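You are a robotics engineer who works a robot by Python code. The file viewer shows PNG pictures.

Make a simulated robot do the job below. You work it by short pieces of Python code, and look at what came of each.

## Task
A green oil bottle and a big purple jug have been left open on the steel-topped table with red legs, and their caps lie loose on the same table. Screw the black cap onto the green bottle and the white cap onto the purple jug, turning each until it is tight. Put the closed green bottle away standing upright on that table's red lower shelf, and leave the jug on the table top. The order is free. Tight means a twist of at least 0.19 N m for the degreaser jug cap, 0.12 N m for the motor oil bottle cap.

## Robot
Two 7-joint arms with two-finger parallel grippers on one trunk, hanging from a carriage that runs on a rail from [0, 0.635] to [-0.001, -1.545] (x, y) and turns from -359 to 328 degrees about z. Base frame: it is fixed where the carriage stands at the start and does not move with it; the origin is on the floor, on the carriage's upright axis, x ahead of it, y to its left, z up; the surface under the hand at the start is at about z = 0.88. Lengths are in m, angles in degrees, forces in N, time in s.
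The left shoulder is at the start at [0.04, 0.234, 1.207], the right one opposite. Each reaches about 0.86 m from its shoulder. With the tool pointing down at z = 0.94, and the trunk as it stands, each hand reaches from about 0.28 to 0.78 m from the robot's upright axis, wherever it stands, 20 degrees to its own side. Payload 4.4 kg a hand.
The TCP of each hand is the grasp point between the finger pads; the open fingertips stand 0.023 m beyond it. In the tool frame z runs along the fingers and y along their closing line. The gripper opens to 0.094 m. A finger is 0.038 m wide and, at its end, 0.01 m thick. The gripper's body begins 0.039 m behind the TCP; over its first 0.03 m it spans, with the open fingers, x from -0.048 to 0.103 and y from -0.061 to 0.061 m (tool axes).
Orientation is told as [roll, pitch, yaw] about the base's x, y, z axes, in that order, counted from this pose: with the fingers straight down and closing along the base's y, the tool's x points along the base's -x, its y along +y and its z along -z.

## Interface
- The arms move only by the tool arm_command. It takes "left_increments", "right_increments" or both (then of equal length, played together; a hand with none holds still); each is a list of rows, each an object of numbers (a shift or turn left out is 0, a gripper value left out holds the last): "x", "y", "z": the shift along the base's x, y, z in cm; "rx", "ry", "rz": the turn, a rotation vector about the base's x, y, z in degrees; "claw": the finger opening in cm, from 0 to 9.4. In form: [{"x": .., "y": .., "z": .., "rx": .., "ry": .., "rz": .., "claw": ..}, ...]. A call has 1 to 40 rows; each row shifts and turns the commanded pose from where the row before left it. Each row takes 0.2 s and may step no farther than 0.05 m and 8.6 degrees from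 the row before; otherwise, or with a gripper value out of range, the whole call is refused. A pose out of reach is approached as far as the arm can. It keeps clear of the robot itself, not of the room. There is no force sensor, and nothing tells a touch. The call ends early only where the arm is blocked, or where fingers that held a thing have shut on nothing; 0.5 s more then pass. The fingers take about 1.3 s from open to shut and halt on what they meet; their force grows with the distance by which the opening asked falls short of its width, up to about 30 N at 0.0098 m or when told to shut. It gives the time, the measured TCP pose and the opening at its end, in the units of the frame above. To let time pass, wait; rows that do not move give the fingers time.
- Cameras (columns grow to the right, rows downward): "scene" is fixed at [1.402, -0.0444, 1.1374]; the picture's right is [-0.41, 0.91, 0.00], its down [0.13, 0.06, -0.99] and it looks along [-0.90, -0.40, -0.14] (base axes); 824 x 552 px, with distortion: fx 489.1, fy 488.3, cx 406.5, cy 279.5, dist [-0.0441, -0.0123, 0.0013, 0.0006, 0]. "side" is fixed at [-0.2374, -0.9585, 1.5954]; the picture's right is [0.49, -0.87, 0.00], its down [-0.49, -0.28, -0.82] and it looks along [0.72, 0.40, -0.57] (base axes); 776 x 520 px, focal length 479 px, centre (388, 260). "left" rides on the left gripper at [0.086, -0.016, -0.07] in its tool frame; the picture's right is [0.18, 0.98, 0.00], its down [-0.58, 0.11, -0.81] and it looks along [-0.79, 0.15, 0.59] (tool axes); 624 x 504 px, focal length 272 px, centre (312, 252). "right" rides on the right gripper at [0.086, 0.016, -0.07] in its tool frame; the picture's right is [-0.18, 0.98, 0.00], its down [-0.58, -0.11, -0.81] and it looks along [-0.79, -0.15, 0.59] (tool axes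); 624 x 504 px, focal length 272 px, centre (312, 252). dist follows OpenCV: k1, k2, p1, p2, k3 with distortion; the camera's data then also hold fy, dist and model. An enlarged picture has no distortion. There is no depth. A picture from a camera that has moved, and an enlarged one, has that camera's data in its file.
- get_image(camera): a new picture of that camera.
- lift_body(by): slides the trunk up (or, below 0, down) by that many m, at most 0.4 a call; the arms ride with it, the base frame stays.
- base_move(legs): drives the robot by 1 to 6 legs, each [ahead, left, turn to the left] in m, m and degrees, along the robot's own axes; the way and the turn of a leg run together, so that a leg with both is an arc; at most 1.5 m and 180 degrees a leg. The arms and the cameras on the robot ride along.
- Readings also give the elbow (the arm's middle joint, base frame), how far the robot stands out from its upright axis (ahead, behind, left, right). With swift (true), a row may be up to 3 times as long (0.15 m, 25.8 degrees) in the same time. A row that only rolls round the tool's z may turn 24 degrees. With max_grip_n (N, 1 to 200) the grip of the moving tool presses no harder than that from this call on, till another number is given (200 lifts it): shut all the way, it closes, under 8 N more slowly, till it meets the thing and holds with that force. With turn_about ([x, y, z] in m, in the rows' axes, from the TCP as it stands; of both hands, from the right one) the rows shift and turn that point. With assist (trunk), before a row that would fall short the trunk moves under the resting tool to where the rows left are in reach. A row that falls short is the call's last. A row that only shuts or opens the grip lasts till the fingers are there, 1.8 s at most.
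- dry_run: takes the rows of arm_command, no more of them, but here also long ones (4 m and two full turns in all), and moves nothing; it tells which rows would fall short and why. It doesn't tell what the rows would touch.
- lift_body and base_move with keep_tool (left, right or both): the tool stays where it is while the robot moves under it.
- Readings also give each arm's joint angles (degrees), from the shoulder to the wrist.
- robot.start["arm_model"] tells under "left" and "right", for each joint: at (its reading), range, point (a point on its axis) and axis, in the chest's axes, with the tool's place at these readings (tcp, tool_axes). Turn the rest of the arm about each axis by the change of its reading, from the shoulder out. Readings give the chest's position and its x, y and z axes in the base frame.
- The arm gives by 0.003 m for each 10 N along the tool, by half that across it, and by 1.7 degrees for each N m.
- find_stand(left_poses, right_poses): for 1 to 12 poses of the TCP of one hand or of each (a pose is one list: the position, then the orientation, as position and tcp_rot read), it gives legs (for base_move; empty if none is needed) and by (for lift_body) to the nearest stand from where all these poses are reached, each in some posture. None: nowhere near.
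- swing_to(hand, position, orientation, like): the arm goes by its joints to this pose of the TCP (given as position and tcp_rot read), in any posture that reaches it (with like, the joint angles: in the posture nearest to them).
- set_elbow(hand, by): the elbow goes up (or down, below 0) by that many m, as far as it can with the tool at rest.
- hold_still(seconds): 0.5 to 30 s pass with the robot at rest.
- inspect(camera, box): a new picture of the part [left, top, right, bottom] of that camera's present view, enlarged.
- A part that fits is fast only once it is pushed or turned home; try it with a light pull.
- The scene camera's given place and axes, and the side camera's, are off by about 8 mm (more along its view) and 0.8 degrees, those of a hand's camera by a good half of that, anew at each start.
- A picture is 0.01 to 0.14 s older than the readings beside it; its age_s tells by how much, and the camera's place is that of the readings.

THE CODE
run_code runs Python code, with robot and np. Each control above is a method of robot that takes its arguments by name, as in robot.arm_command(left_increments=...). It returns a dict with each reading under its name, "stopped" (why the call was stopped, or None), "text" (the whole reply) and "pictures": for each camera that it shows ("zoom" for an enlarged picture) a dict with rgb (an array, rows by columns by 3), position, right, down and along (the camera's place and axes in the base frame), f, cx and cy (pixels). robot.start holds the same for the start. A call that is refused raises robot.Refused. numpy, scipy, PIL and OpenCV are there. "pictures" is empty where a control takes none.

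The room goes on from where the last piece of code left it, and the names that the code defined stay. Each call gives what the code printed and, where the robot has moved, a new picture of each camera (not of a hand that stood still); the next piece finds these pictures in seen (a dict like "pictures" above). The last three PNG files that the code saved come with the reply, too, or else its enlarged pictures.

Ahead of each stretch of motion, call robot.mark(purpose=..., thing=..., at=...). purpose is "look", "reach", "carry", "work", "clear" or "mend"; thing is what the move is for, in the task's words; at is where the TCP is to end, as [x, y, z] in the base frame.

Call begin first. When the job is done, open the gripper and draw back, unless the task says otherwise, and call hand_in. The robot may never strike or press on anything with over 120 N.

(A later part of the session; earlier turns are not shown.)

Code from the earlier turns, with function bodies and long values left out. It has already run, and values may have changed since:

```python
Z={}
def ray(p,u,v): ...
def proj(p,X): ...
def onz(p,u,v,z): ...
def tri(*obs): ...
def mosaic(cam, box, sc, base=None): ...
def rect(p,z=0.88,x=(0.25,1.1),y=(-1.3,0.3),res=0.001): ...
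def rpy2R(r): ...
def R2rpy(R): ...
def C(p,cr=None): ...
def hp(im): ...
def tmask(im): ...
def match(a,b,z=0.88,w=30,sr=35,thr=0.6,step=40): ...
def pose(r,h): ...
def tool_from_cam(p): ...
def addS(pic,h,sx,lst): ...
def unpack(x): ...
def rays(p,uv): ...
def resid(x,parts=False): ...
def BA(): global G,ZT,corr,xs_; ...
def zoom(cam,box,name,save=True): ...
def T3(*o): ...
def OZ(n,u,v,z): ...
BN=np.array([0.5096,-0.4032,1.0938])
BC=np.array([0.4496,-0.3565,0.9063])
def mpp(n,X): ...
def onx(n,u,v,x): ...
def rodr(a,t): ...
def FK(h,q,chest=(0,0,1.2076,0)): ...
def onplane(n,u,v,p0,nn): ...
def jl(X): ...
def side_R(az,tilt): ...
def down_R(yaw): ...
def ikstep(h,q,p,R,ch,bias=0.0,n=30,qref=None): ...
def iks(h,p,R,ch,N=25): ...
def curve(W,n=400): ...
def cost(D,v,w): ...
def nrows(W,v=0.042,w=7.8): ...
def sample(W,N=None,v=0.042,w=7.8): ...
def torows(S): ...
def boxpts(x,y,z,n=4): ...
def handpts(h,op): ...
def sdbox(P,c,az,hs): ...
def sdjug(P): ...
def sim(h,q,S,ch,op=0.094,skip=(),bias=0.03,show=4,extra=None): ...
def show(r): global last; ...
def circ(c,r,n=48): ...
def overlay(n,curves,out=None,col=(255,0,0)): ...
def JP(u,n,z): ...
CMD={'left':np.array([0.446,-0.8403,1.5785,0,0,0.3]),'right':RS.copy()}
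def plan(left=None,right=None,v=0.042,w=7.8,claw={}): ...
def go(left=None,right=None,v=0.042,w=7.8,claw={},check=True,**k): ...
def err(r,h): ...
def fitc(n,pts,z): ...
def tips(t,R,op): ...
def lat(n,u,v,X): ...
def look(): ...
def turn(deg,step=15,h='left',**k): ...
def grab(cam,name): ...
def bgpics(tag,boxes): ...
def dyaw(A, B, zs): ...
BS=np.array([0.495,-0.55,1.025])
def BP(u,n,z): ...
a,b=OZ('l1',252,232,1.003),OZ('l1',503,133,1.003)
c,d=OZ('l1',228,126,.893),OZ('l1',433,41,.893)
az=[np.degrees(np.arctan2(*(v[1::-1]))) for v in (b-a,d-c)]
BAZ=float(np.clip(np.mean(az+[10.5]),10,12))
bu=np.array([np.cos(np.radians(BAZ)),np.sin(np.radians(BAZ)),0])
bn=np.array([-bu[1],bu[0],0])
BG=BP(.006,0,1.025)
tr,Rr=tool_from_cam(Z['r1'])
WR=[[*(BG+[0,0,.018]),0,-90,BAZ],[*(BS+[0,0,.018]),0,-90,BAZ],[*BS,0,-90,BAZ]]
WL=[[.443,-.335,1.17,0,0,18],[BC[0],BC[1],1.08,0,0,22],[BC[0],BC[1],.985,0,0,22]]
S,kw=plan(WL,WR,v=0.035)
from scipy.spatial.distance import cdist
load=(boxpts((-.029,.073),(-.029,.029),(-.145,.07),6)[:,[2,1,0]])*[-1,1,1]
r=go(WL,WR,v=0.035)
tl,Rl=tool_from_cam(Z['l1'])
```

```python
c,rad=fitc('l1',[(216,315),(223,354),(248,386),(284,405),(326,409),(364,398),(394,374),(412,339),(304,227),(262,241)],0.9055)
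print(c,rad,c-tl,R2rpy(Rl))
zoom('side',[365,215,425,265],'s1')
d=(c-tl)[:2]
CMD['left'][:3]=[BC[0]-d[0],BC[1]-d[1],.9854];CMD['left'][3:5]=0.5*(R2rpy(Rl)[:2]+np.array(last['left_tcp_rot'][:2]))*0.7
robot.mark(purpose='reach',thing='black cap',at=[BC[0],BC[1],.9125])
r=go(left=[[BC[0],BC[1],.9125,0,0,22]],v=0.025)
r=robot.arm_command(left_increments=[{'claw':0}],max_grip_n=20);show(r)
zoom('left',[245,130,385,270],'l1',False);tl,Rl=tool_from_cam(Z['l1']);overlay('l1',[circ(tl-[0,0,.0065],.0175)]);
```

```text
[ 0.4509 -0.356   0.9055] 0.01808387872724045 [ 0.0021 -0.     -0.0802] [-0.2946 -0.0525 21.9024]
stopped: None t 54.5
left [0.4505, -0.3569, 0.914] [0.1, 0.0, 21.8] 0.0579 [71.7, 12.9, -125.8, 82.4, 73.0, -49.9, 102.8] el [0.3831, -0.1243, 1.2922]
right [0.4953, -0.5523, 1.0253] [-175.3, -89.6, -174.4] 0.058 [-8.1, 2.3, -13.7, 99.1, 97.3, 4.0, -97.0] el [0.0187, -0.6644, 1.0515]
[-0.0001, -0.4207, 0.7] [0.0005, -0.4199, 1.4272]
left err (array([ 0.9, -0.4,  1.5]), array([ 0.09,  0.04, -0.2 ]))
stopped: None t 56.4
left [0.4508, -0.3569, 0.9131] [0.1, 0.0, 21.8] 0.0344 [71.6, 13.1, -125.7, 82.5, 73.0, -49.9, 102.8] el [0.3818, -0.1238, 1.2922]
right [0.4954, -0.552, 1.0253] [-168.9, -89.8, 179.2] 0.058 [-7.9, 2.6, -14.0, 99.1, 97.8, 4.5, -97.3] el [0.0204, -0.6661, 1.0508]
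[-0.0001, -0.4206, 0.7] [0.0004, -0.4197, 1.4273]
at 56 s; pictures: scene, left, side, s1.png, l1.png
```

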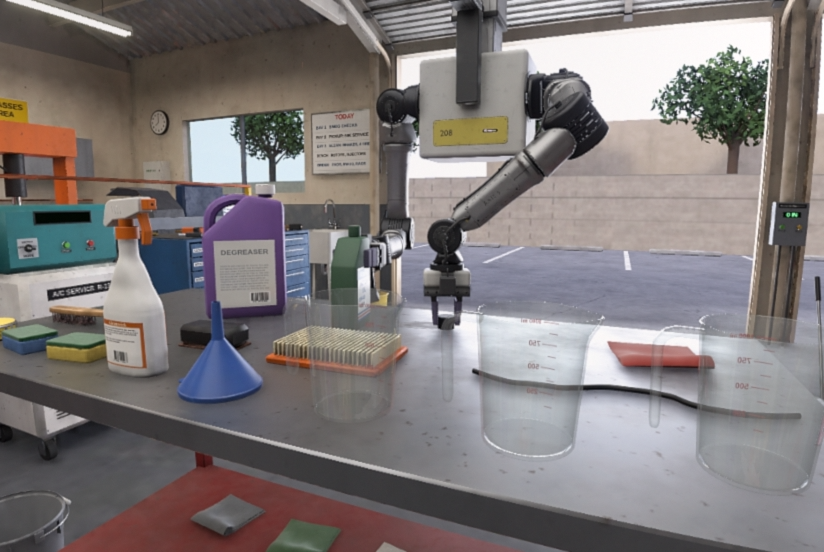

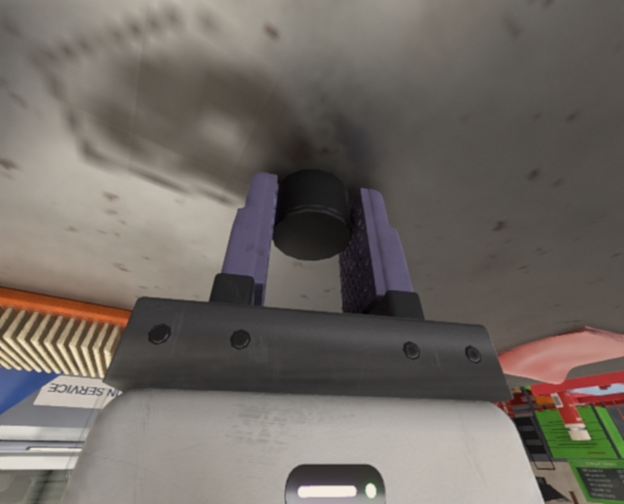

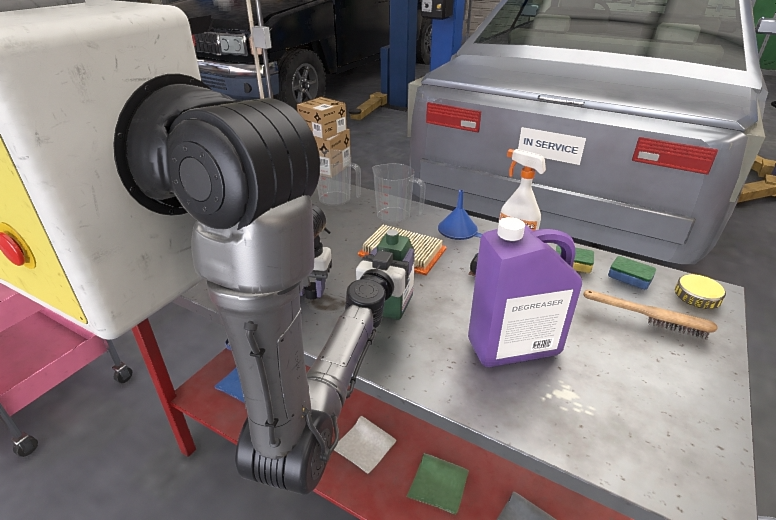

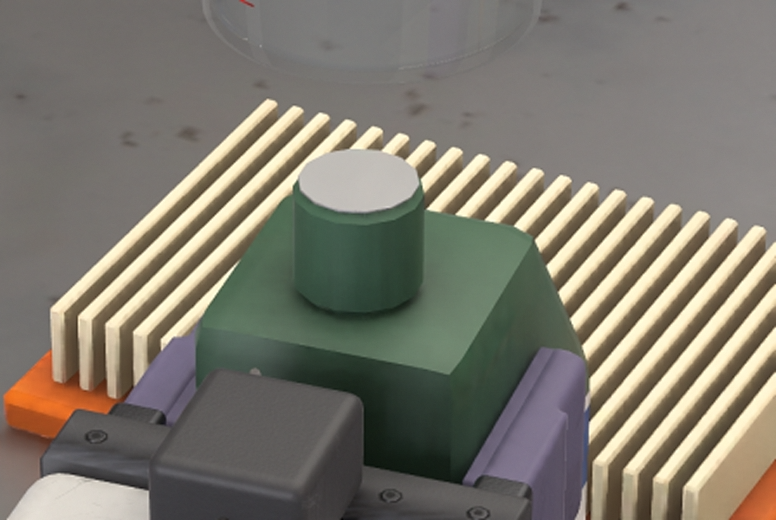

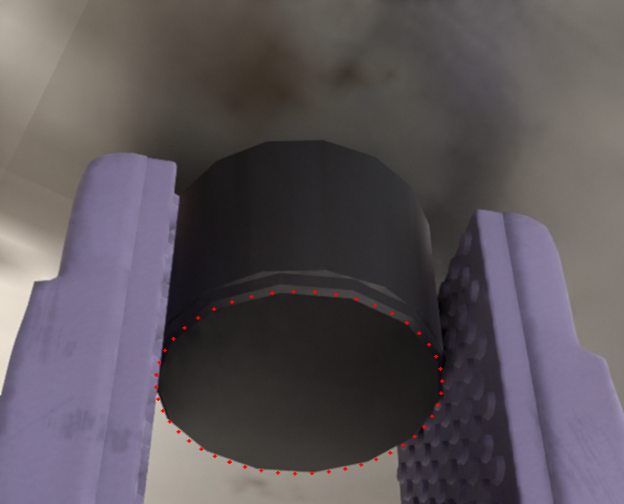

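```python
N2,res=T3(('s1',359.5,181),('c1',200,45));print(N2,res)
robot.mark(purpose='carry',thing='black cap',at=[N2[0],N2[1],1.11])
CMD['left'][:3]+=[.0003,-.0002,.0004]
r=go(left=[[.452,-.365,1.17,0,0,35],[N2[0],N2[1],1.18,0,0,76],[N2[0],N2[1],1.139,0,0,76]])
zoom('left',[275,115,365,190],'l1',True)
SB=[335,207,375,241];zoom('scene',SB,'c2',True);zoom('side',[365,205,425,255],'s1');
```

```text
[ 0.4895 -0.5533  1.0938] [0.0004 0.0004]
stopped: None t 59.3
left [0.4895, -0.553, 1.1402] [0.0, 0.1, 75.8] 0.0344 [88.2, -6.7, -109.6, 74.4, 93.8, -70.8, 155.9] el [0.4052, -0.2534, 1.4048]
right [0.4954, -0.5524, 1.0253] [-171.1, -89.8, -178.5] 0.058 [-8.0, 2.2, -13.5, 99.0, 96.6, 3.9, -96.5] el [0.0203, -0.6616, 1.0516]
[-0.0001, -0.4206, 0.7] [0.0005, -0.421, 1.4271]
left err (array([-0. ,  0.3,  1.2]), array([-0.1 ,  0.02, -0.2 ]))
at 59 s; pictures: scene, left, side, l1.png, c2.png, s1.png
```

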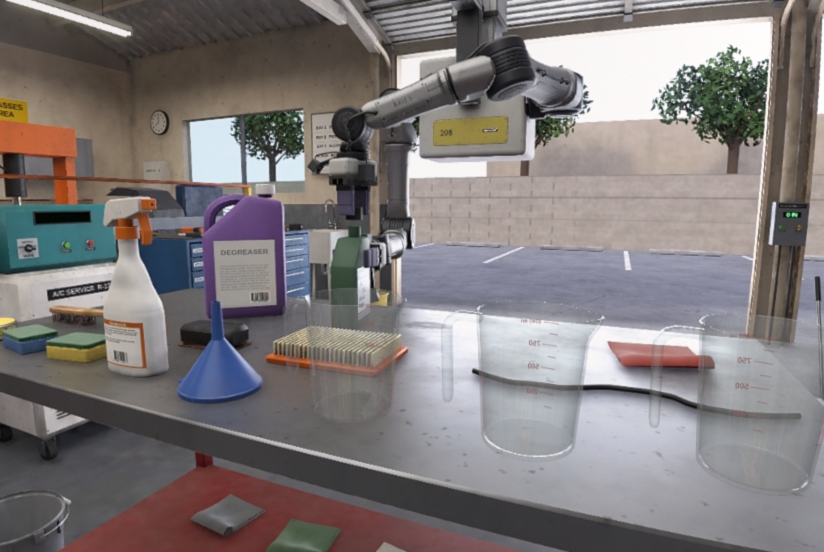

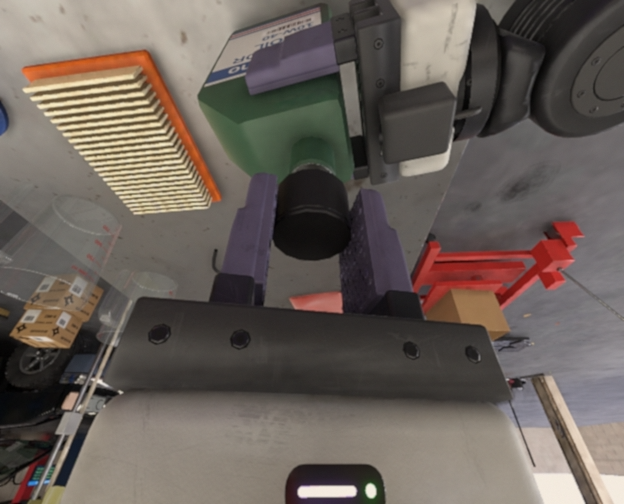

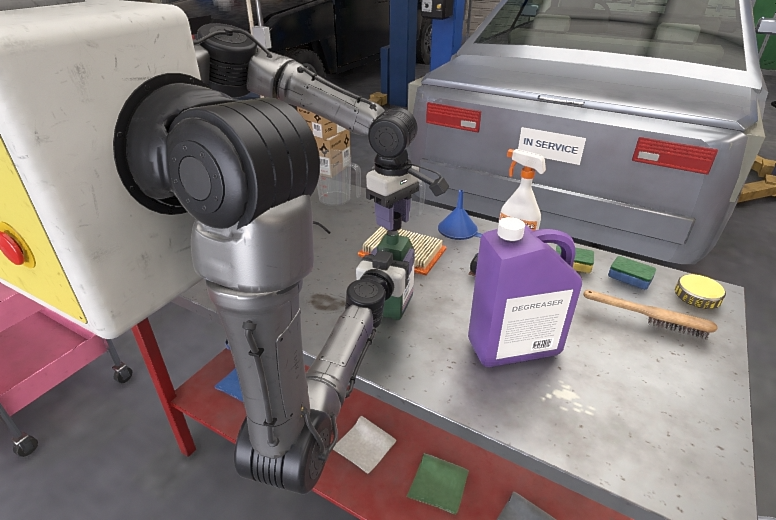

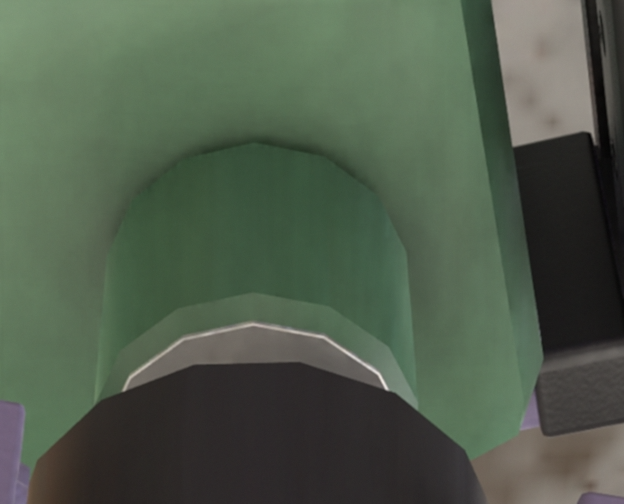

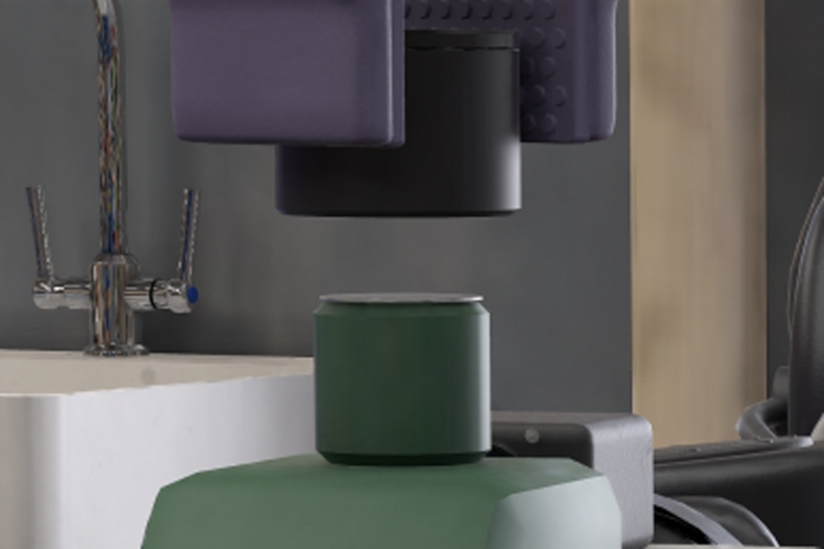

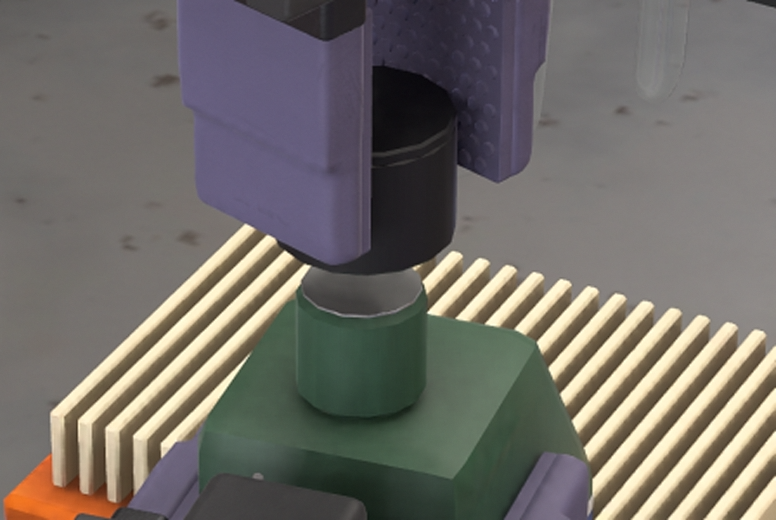

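```python
tl,Rl=tool_from_cam(Z['l1'])
gap=84*mpp('c2',N2)
c1,r1=fitc('l1',[(37,460),(99,400),(194,365),(302,362),(397,393),(463,449)],tl[2]-.0335)
c2,r2=fitc('l1',[(129,376),(182,337),(253,323),(325,336),(381,374)],tl[2]-.0335-gap)
print(gap,c1-tl,r1,c2-tl,r2,lat('c2',398.5,213,N2),lat('c2',402,315,N2))
d=(c2-(c1+tl)/2)[:2];print(d);assert np.linalg.norm(d)<.002
CMD['left'][:3]=[N2[0]-d[0],N2[1]-d[1],N2[2]+gap+.0335]
r=go(left=[[N2[0],N2[1],1.133,0,0,80],[N2[0],N2[1],1.122,0,0,83],[N2[0],N2[1],1.1065,0,0,83]],v=0.006)
look()
```

```text
0.012429310978425622 [ 0.0001  0.0007 -0.0335] 0.018158628567051437 [ 0.0001  0.0008 -0.0459] 0.01220494285511023 (np.float64(-0.0010453227109882442), np.float64(1.106381023146717), array([-0.4914,  0.8709,  0.    ])) (np.float64(-0.0007240979585561955), np.float64(1.0913909216726936), array([-0.4914,  0.8709,  0.    ]))
[0.     0.0004]
stopped: None t 61.2
left [0.4897, -0.5532, 1.1093] [0.2, 0.2, 82.7] 0.0341 [86.0, -7.8, -112.0, 72.0, 93.2, -68.3, 162.0] el [0.4035, -0.2613, 1.3912]
right [0.4954, -0.5523, 1.0253] [176.5, -89.6, -166.0] 0.058 [-8.0, 2.2, -13.5, 99.1, 96.7, 3.9, -96.4] el [0.0174, -0.6622, 1.0518]
[-0.0001, -0.4206, 0.7] [-0.0009, -0.4211, 1.4268]
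left err (array([0.2, 0.1, 2.8]), array([-0.17,  0.22, -0.3 ]))
at 61 s; pictures: scene, right, left, side, look.png
```

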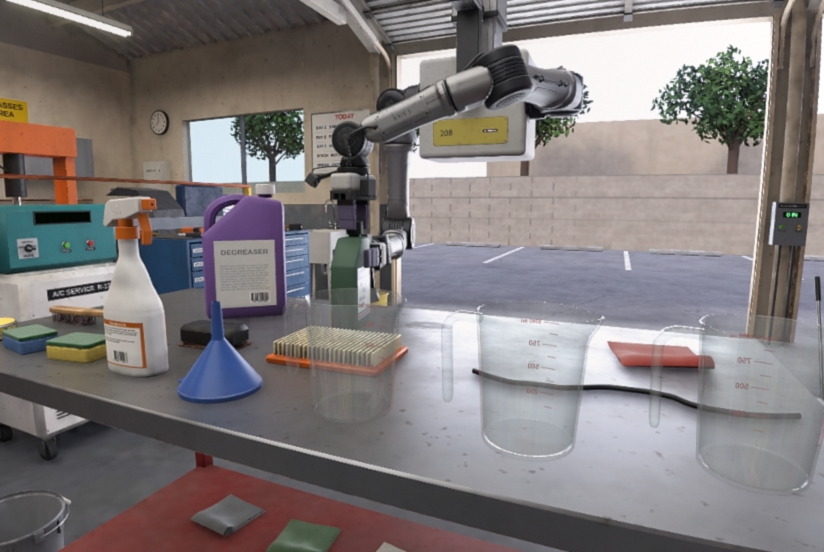

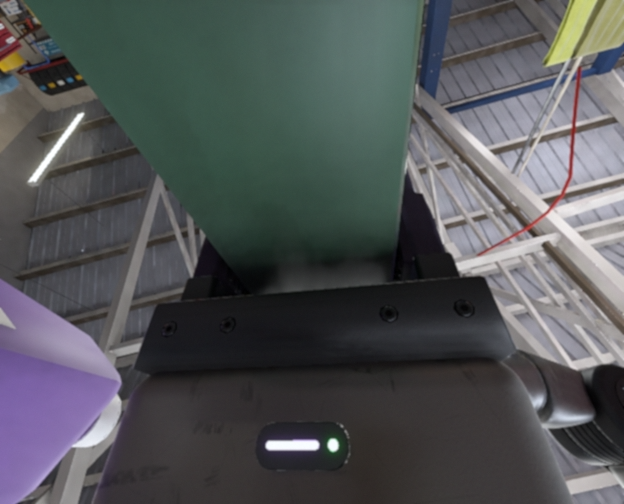

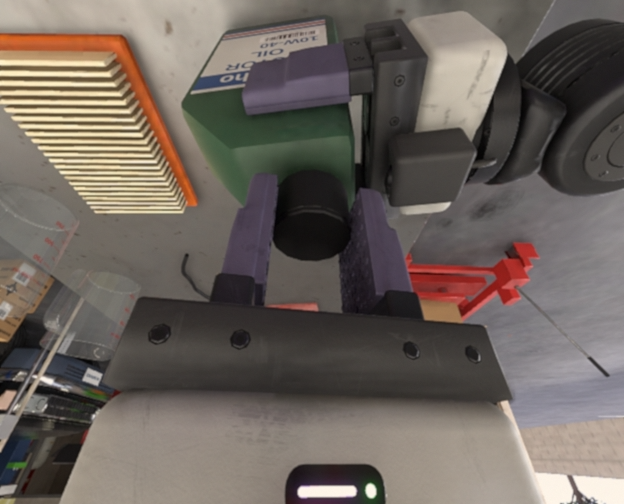

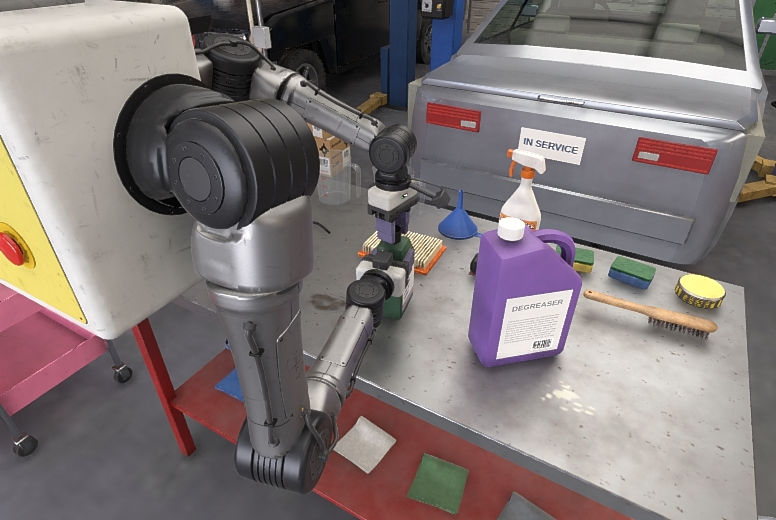

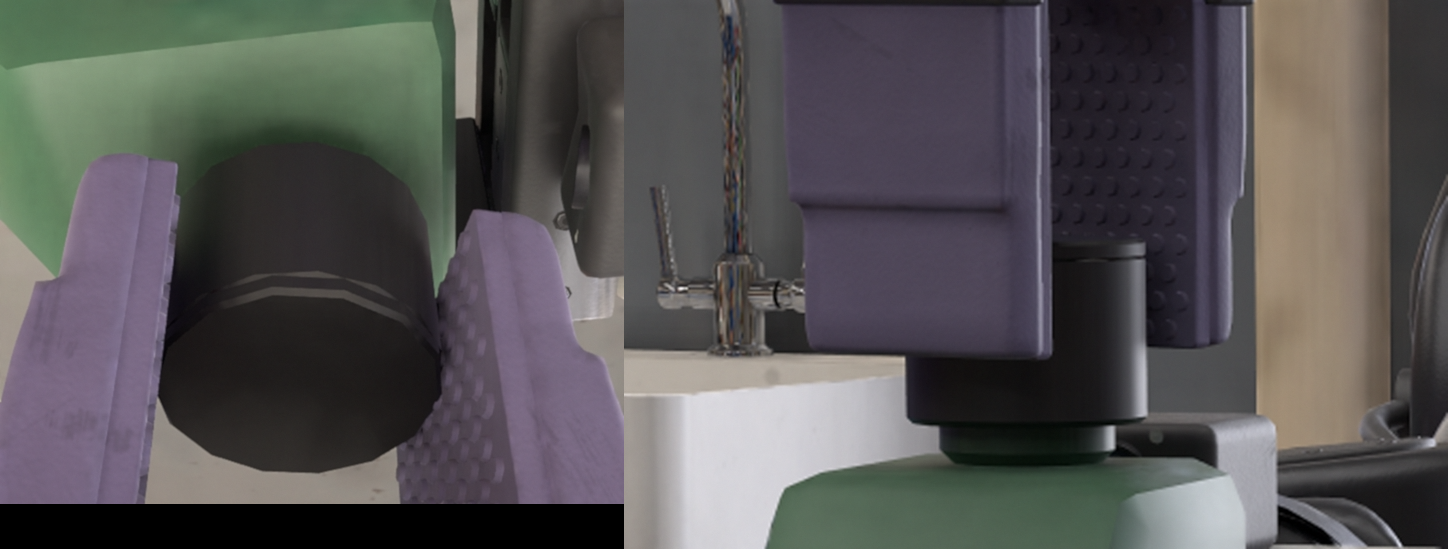

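```python
robot.mark(purpose='work',thing='black cap on the green oil bottle',at=[N2[0],N2[1],1.1065])
r=turn(-290);look()
```

```text
stopped: None t 66.1
left [0.4905, -0.5537, 1.1059] [0.2, -0.2, 153.8] 0.0352 [84.0, -7.1, -109.5, 71.6, 90.4, -70.3, -127.2] el [0.4025, -0.258, 1.376]
right [0.495, -0.5513, 1.0266] [-154.0, -89.7, 163.9] 0.058 [-8.2, 1.8, -13.5, 99.2, 97.2, 4.4, -97.6] el [0.0185, -0.6591, 1.053]
[-0.0001, -0.4206, 0.7] [-0.0011, -0.4211, 1.4264]
(array([ 1. , -0.4, -0.6]), array([-0.09,  0.27,  0.8 ])) (array([ 0. , -1.3,  1.6]), array([-0.08, -0.29, -0.93]))
at 66 s; pictures: scene, right, left, side, look.png
```

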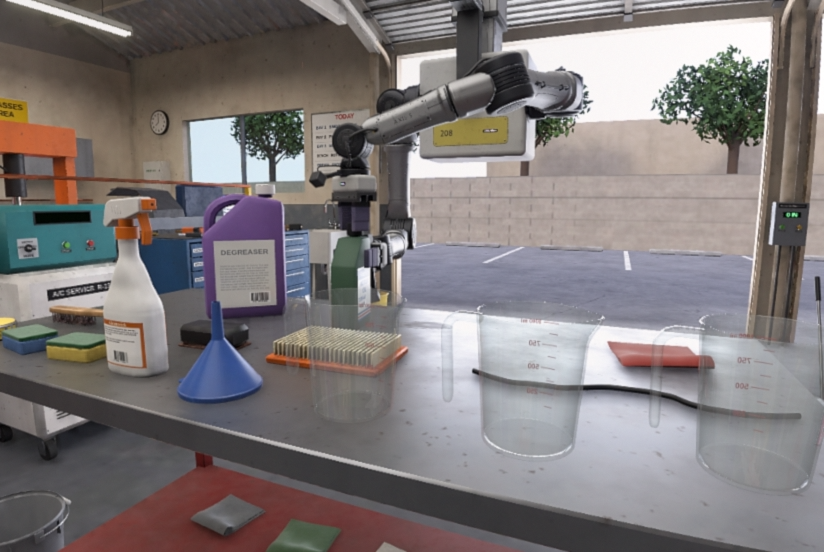

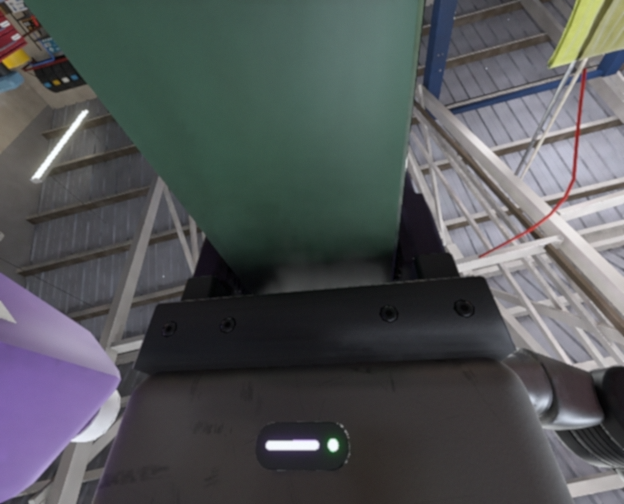

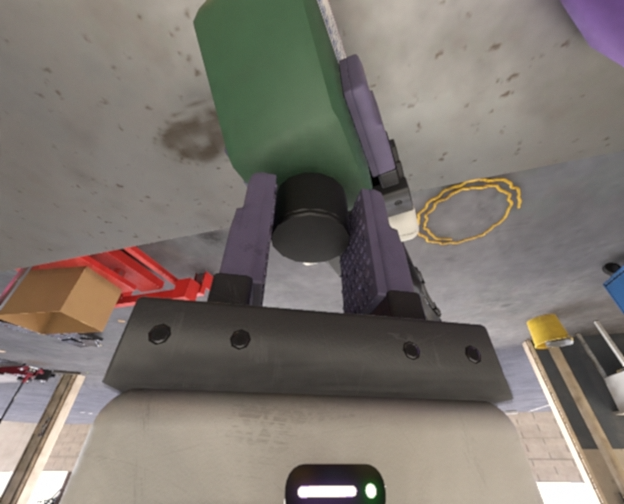

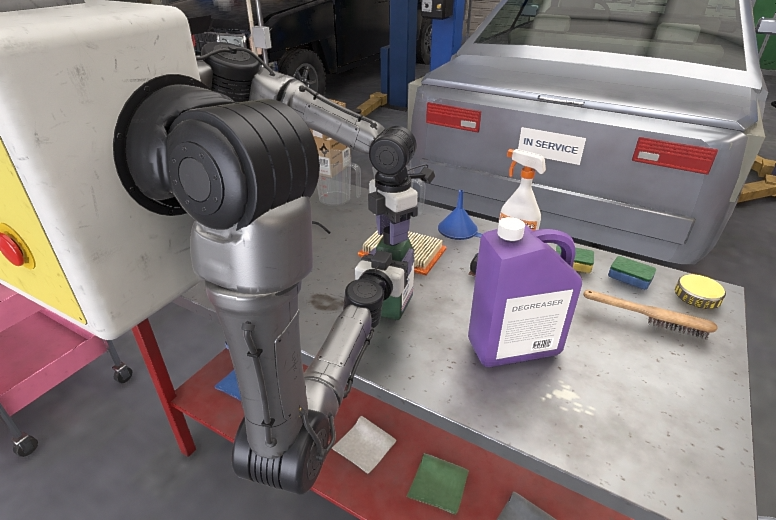

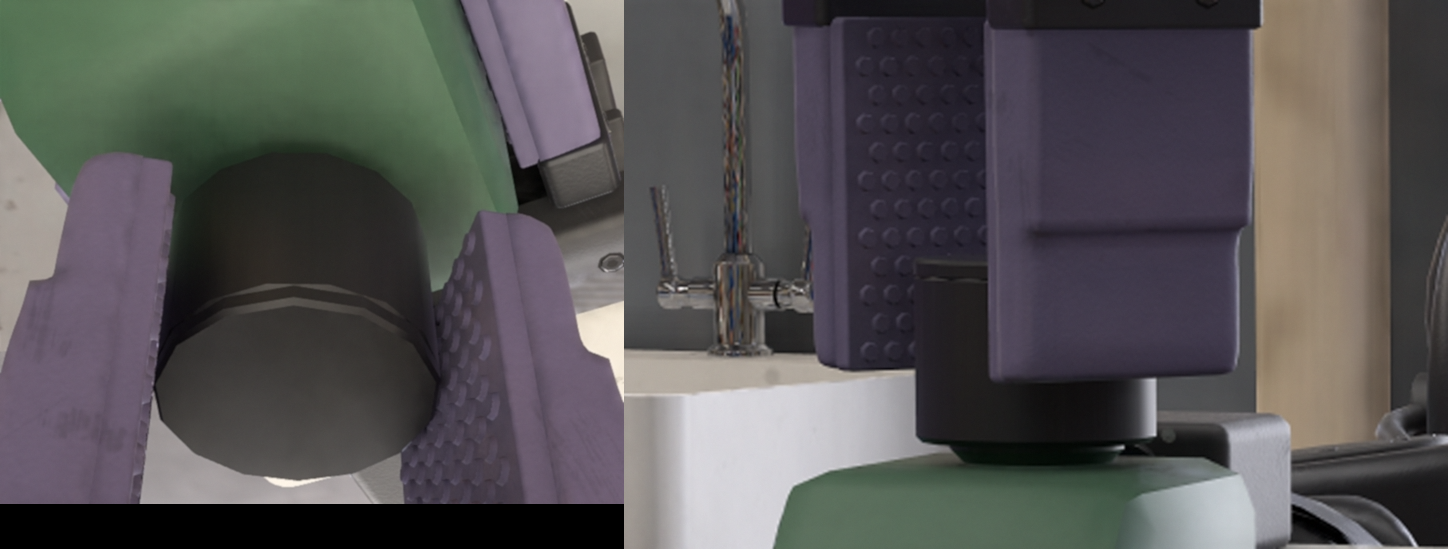

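```python
r=robot.arm_command(left_increments=[{'z':0.125},{'z':0.125}]);CMD['left'][2]+=.0025;show(r);print(err(r,'left'),err(r,'right'));look()
zoom('scene',[250,460,430,549],'c3');zoom('side',[310,410,480,520],'s3');
```

```text
stopped: None t 66.6
left [0.4901, -0.5535, 1.1062] [0.2, -0.3, 153.8] 0.0352 [84.0, -7.1, -109.5, 71.7, 90.4, -70.4, -127.1] el [0.4037, -0.2577, 1.381]
right [0.4947, -0.551, 1.0268] [-164.0, -89.7, 174.0] 0.058 [-8.2, 1.9, -13.6, 99.3, 97.4, 4.5, -97.6] el [0.0199, -0.6619, 1.0525]
[-0.0001, -0.4206, 0.7] [-0.0012, -0.421, 1.4264]
(array([ 0.6, -0.2, -2.8]), array([-0.04,  0.36,  0.8 ])) (array([-0.3, -1. ,  1.8]), array([-0.03, -0.3 , -0.83]))
at 67 s; pictures: scene, right, side, look.png, c3.png, s3.png
```

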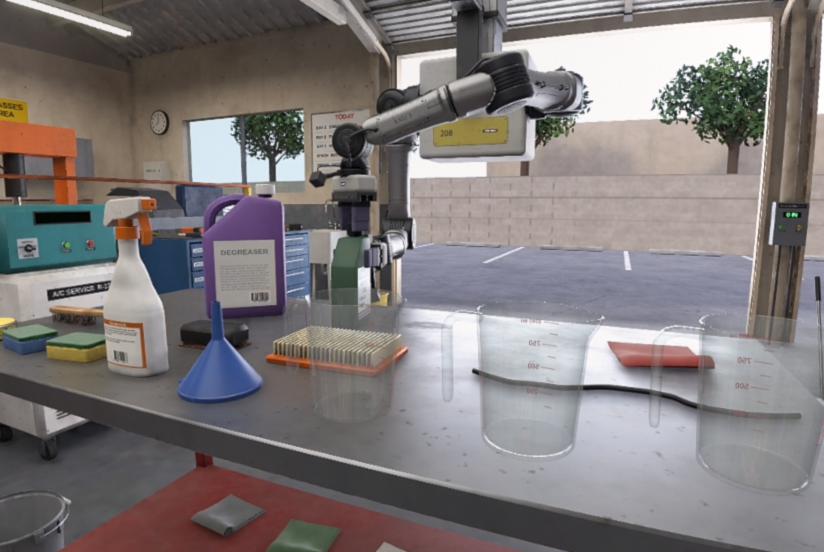

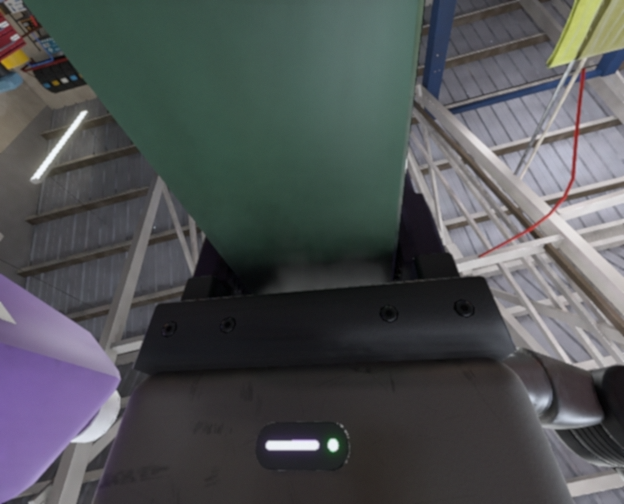

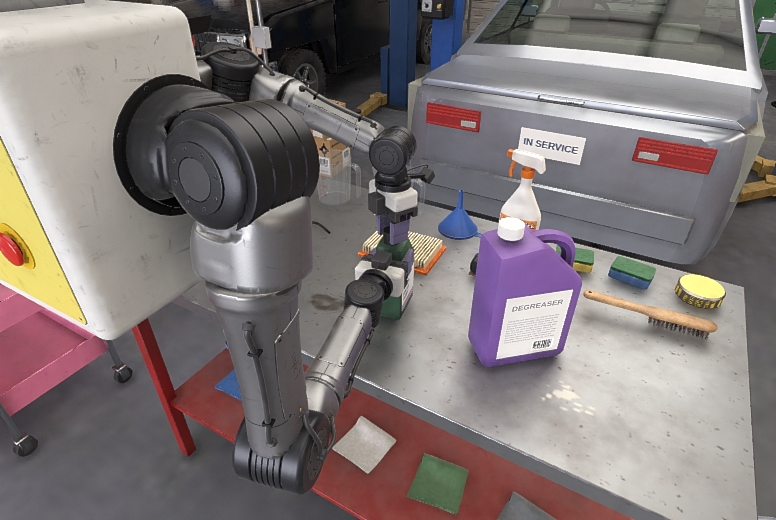

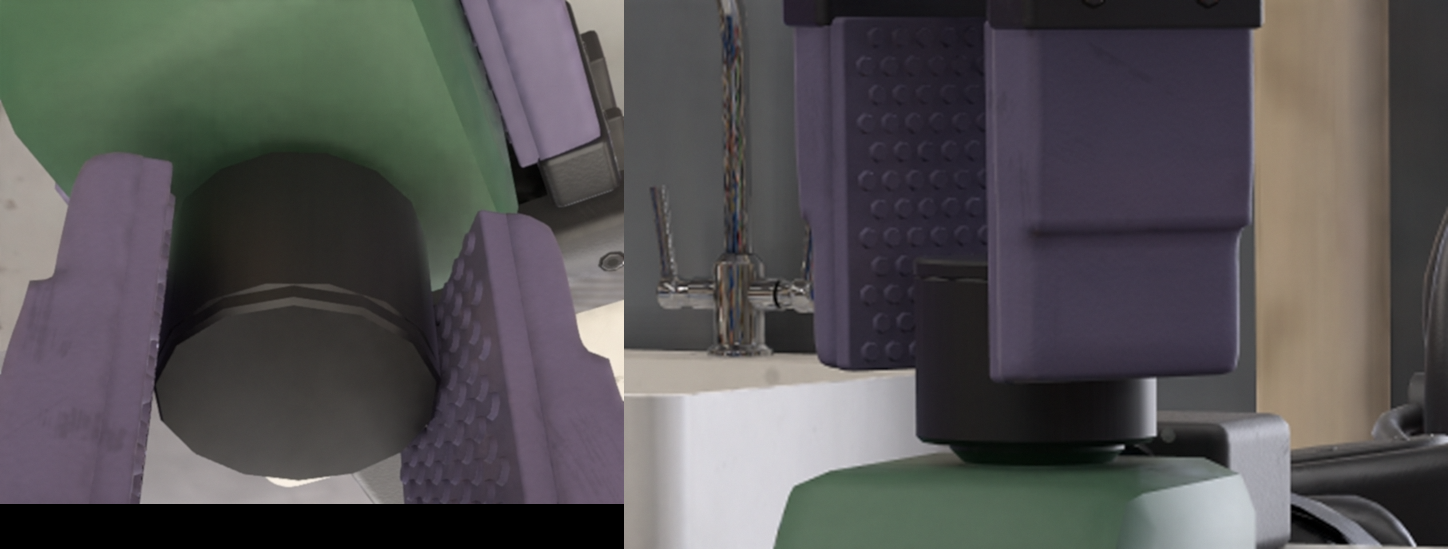

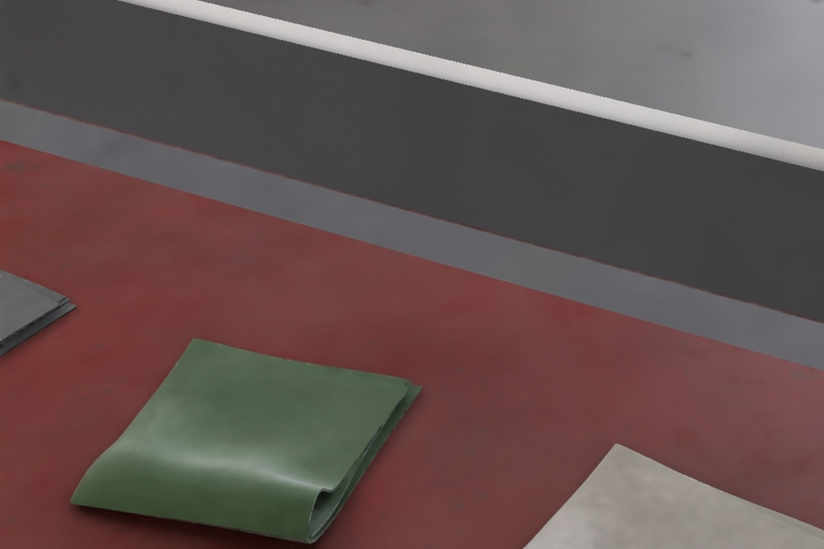

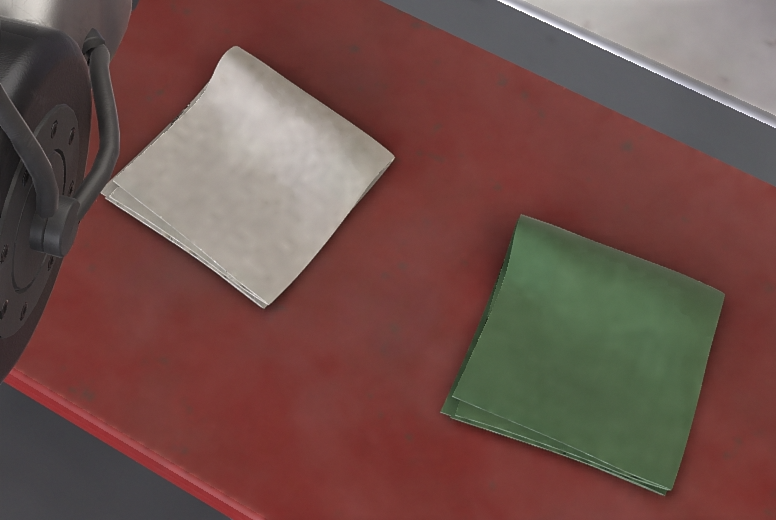

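```python
print(T3(('s3',441,412),('c3',422,387)),T3(('s3',665,494),('c3',194,339)),T3(('s3',266,307),('c3',617,444)))
robot.mark(purpose='clear',thing='black cap',at=[.42,-.30,1.44])
BX2=[[0,40,190,250],[420,0,600,150]]
A=bgpics('a',BX2)
r=robot.arm_command(left_increments=[{'claw':5.0}]);show(r);print(err(r,'left'),err(r,'right'))
B=bgpics('b',BX2)
try: print('spring',dyaw(A,B,[ZT,ZT]))
except Exception as e: print(e)
yl=CMD['left'][5]
SL=sample([CMD['left'],[N2[0],N2[1],1.26,0,0,yl],[.42,-.33,1.44,0,0,yl+25]])
SR=sample([CMD['right'],[.49,-.552,1.07,0,-90,BAZ],[.30,-.57,1.075,0,-90,6],[.145,-.583,1.07,0,-90,2],[.16,-.583,.86,0,-90,2]],v=0.036)
rl=torows(SL);rr=[{'x':0.}]*4+torows(SR);n=max(len(rl),len(rr));rl+=[{'x':0.}]*(n-len(rl));rr+=[{'x':0.}]*(n-len(rr))
ch=(0,-.4206,1.427,.5)
sim('right',last['right_joint angles'],SR[3:],ch,.058,skip=('bottle','bneck','bcap'),extra=load,bias=0)
t=robot.dry_run(left_increments=rl+[{'x':0.}],right_increments=rr+[{'x':24,'z':-4}])['text'];print(n,t)
```

```text
(array([ 0.4207, -0.6445,  0.2993]), array([0.0003, 0.0003])) (array([ 0.4421, -0.7852,  0.3036]), array([0.0017, 0.0017])) (array([ 0.4237, -0.5176,  0.3038]), array([0.0004, 0.0004]))
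stopped: None t 68.0
left [0.4903, -0.5522, 1.1083] [0.2, -0.2, 152.8] 0.0503 [84.1, -7.1, -109.3, 71.7, 90.5, -70.6, -128.2] el [0.4017, -0.2572, 1.3777]
right [0.495, -0.5517, 1.0265] [-179.1, -89.6, -170.5] 0.058 [-8.1, 2.4, -13.7, 99.3, 97.8, 4.1, -97.5] el [0.0192, -0.6642, 1.0512]
[-0.0001, -0.4206, 0.7] [-0.0011, -0.4211, 1.4264]
(array([ 0.8,  1.1, -0.7]), array([-0.09,  0.27, -0.2 ])) (array([ 0. , -1.7,  1.5]), array([ 0.07, -0.39, -0.43]))
spring (np.float64(-0.967705129749965), 165, 172)
   0 [  0.444  -0.556   1.067   0.    -90.      9.645] [ -12.   15.  -25.  113.  115.   21. -107.] el [-0.   -0.74  1.06] 
   4 [  0.302  -0.57    1.074   0.    -90.      6.038] [-37.  12. -21. 127.  82.  19. -85.] el [-0.15 -0.72  1.11] 
   8 [  0.175  -0.581   1.036   0.    -90.      2.709] [-48.  24. -33. 122.  57.  44. -61.] el [-0.2  -0.79  1.18] 
   12 [  0.158  -0.583   0.896   0.    -90.      2.016] [-36.  21. -39.  91.  49.  59. -42.] el [-0.15 -0.77  1.12] 
   14 [  0.16   -0.583   0.86    0.    -90.      2.   ] [-32.  19. -40.  81.  48.  62. -38.] el [-0.13 -0.76  1.11] 
  clear {('table', 'load'): (0.039, 8)}
21 every row is in reach
at 68 s; pictures: scene, right, left, side, 173_zoom.png, 175_zoom.png, 176_zoom.png
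```

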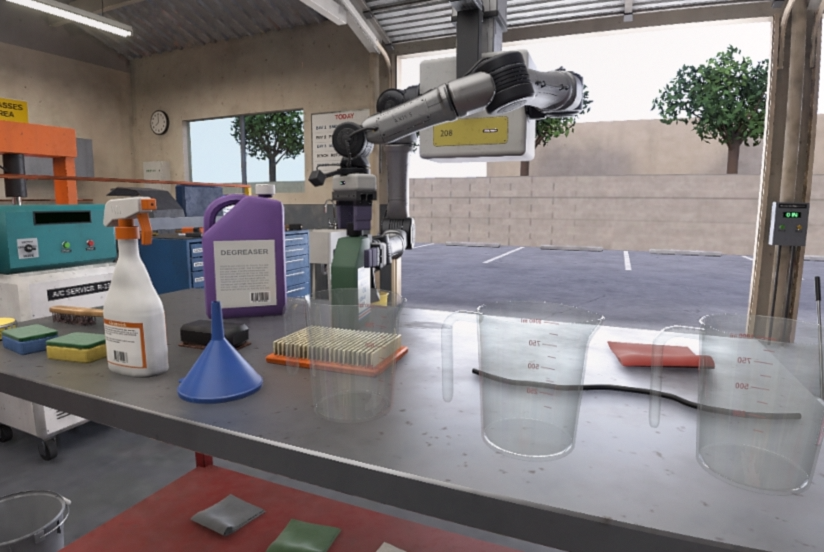

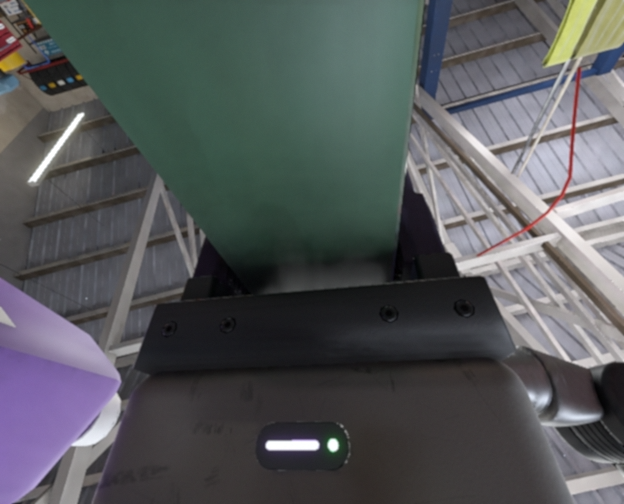

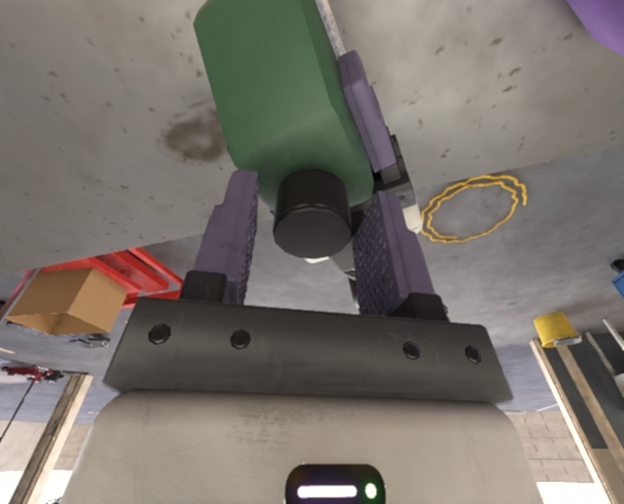

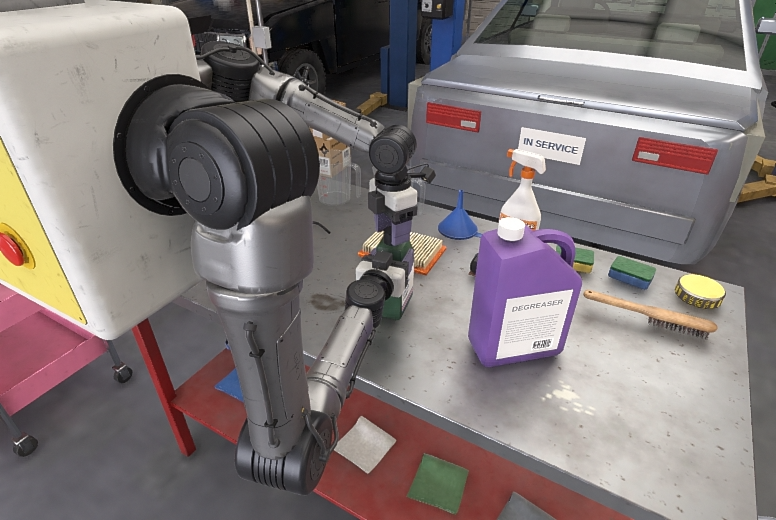

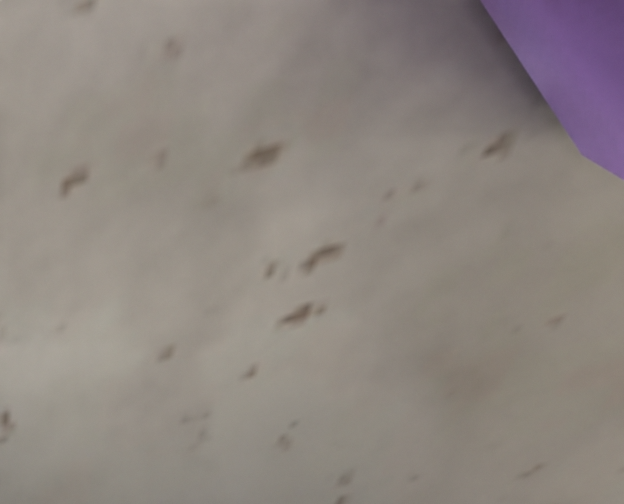

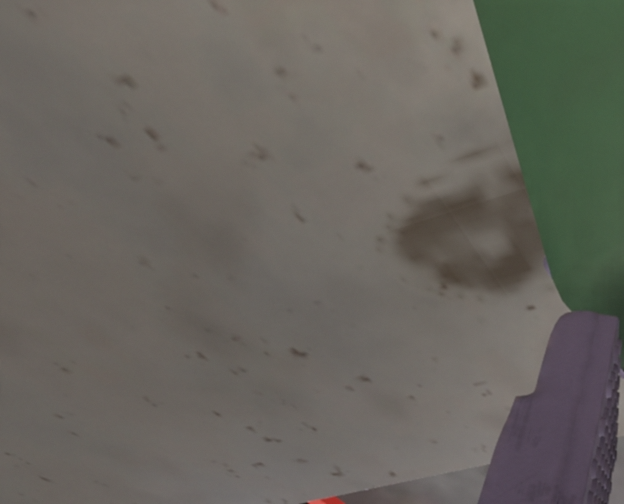

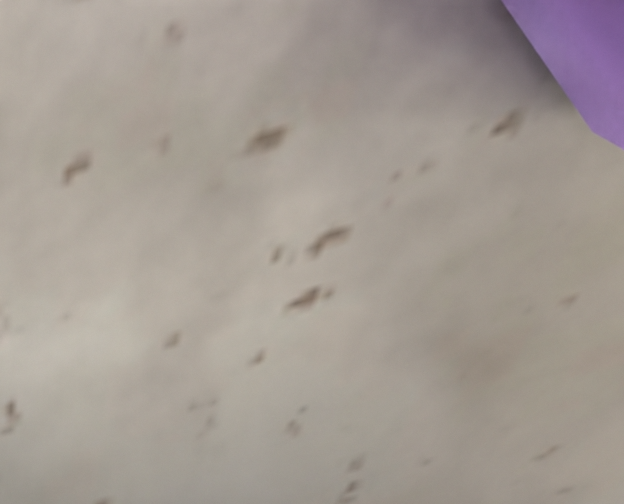

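```python
robot.mark(purpose='carry',thing='closed green oil bottle, to the red lower shelf',at=[.40,-.583,.443])
rl[5]['claw']=9.4
r=robot.arm_command(left_increments=rl,right_increments=rr);CMD['left']=SL[-1].copy();CMD['right']=SR[-1].copy();show(r);print(err(r,'left'),err(r,'right'),r['trunk travel left (down, up)'],r['stands out'])
```

```text
stopped: None t 72.7
left [0.4227, -0.3282, 1.4409] [0.2, 0.0, 178.0] 0.0939 [117.4, 31.4, -93.4, 111.9, 115.9, -91.4, -102.6] el [0.3389, -0.0149, 1.5768]
right [0.1596, -0.5837, 0.8585] [111.5, -89.8, -109.3] 0.058 [-32.2, 18.9, -40.3, 80.9, 48.0, 62.5, -37.5] el [-0.1256, -0.7583, 1.1084]
[-0.0001, -0.4206, 0.7] [-0.0009, -0.4211, 1.427]
(array([2.7, 1.8, 0.9]), array([-0.2 ,  0.01, -0.  ])) (array([-0.4, -0.7, -1.5]), array([ 0.19, -0.07,  0.2 ])) [-0.564, 0.206] [0.539, 0.216, 0.468, 0.419]
at 73 s; pictures: scene, right, left, side
```

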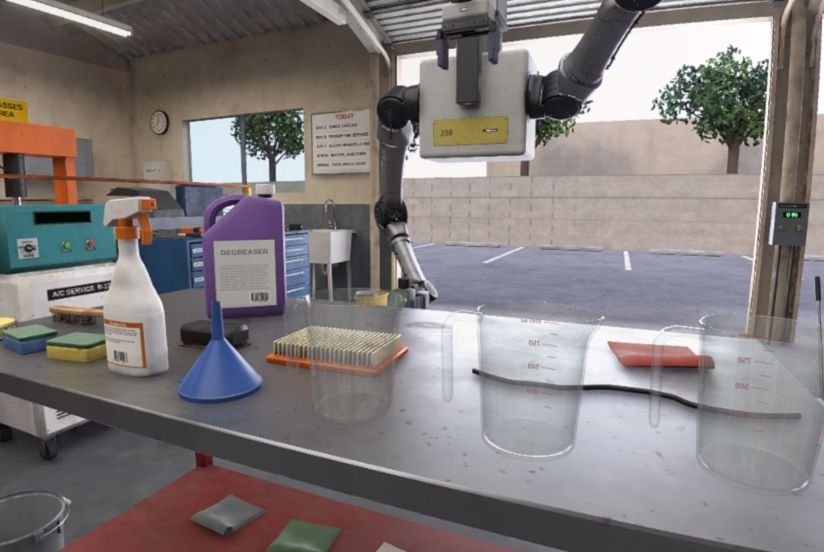

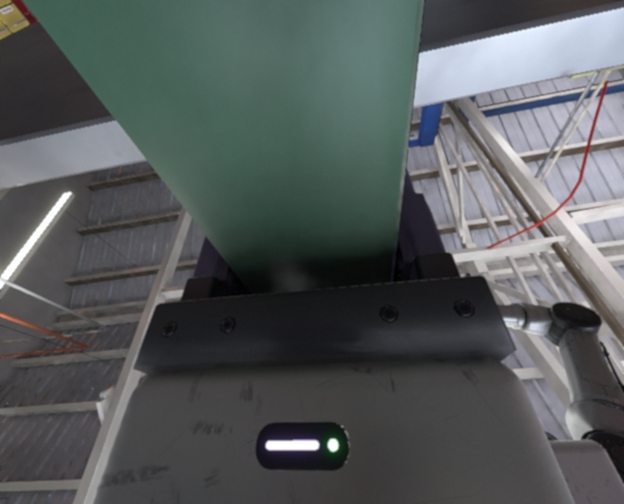

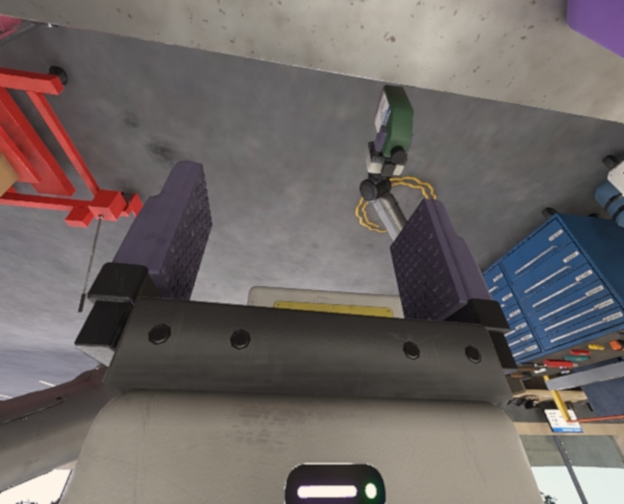

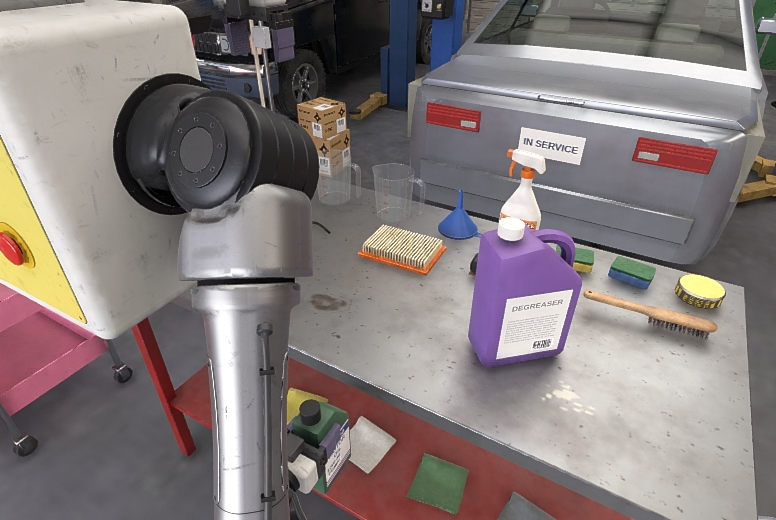

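```python
r=robot.lift_body(by=-0.37);show(r)
assert not r['stopped']
for h in CMD: CMD[h][2]-=.37
print(err(r,'right'))
p,_=pose(r,'right');assert abs(p[2]-.489)<.01
CMD['right'][:3]=(CMD['right'][:3]+[-.0004,-.0007,-.0015]+p)/2
r=go(right=[[.40,-.582,.487,0,-90,1],[.40,-.582,.455,0,-90,1]],v=0.035)
ZS=0.2975
def foot(t,az,z):
    R=rodr([0,0,1],np.radians(az));c=[t*[1,1,0]+R@[u,n,0]+[0,0,z] for u,n in [(-.028,-.029),(.071,-.029),(.071,.029),(-.028,.029),(-.028,-.029)]]
    return np.vstack([np.linspace(a,b,10) for a,b in zip(c[:-1],c[1:])])
p,_=pose(r,'right')
zoom('scene',[270,460,430,549],'c3',False);overlay('c3',[foot(p,1,ZS)]);zoom('side',[290,390,470,520],'s3',False);overlay('s3',[foot(p,1,ZS)]);
```

```text
stopped: None t 77.8
left [0.4212, -0.3294, 1.071] [0.2, 0.0, 178.0] 0.0939 [117.6, 31.3, -93.4, 111.8, 116.0, -91.3, -102.6] el [0.336, -0.0175, 1.2093]
right [0.1589, -0.5841, 0.4901] [103.3, -89.8, -101.2] 0.058 [-32.0, 19.3, -40.9, 81.2, 48.8, 62.8, -38.1] el [-0.129, -0.7642, 0.7357]
[-0.0001, -0.4206, 0.7] [-0.0001, -0.4209, 1.0573]
(array([-1.1, -1.1,  0.1]), array([ 0.2 , -0.04,  0.1 ]))
stopped: None t 81.0
left [0.4216, -0.3297, 1.0711] [0.2, -0.1, 178.0] 0.0939 [117.5, 31.4, -93.4, 111.9, 116.0, -91.3, -102.6] el [0.3322, -0.0157, 1.2104]
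right [0.3998, -0.5834, 0.4558] [-38.6, -89.9, 39.8] 0.058 [-4.3, 11.2, -36.6, 60.8, 52.9, 48.7, -33.2] el [0.0408, -0.7084, 0.6853]
[-0.0001, -0.4206, 0.7] [-0.0004, -0.4209, 1.0569]
right err (array([-0.2, -1.4,  0.8]), array([-0.06,  0.08,  0.2 ]))
at 81 s; pictures: scene, right, left, side, c3.png, s3.png
```

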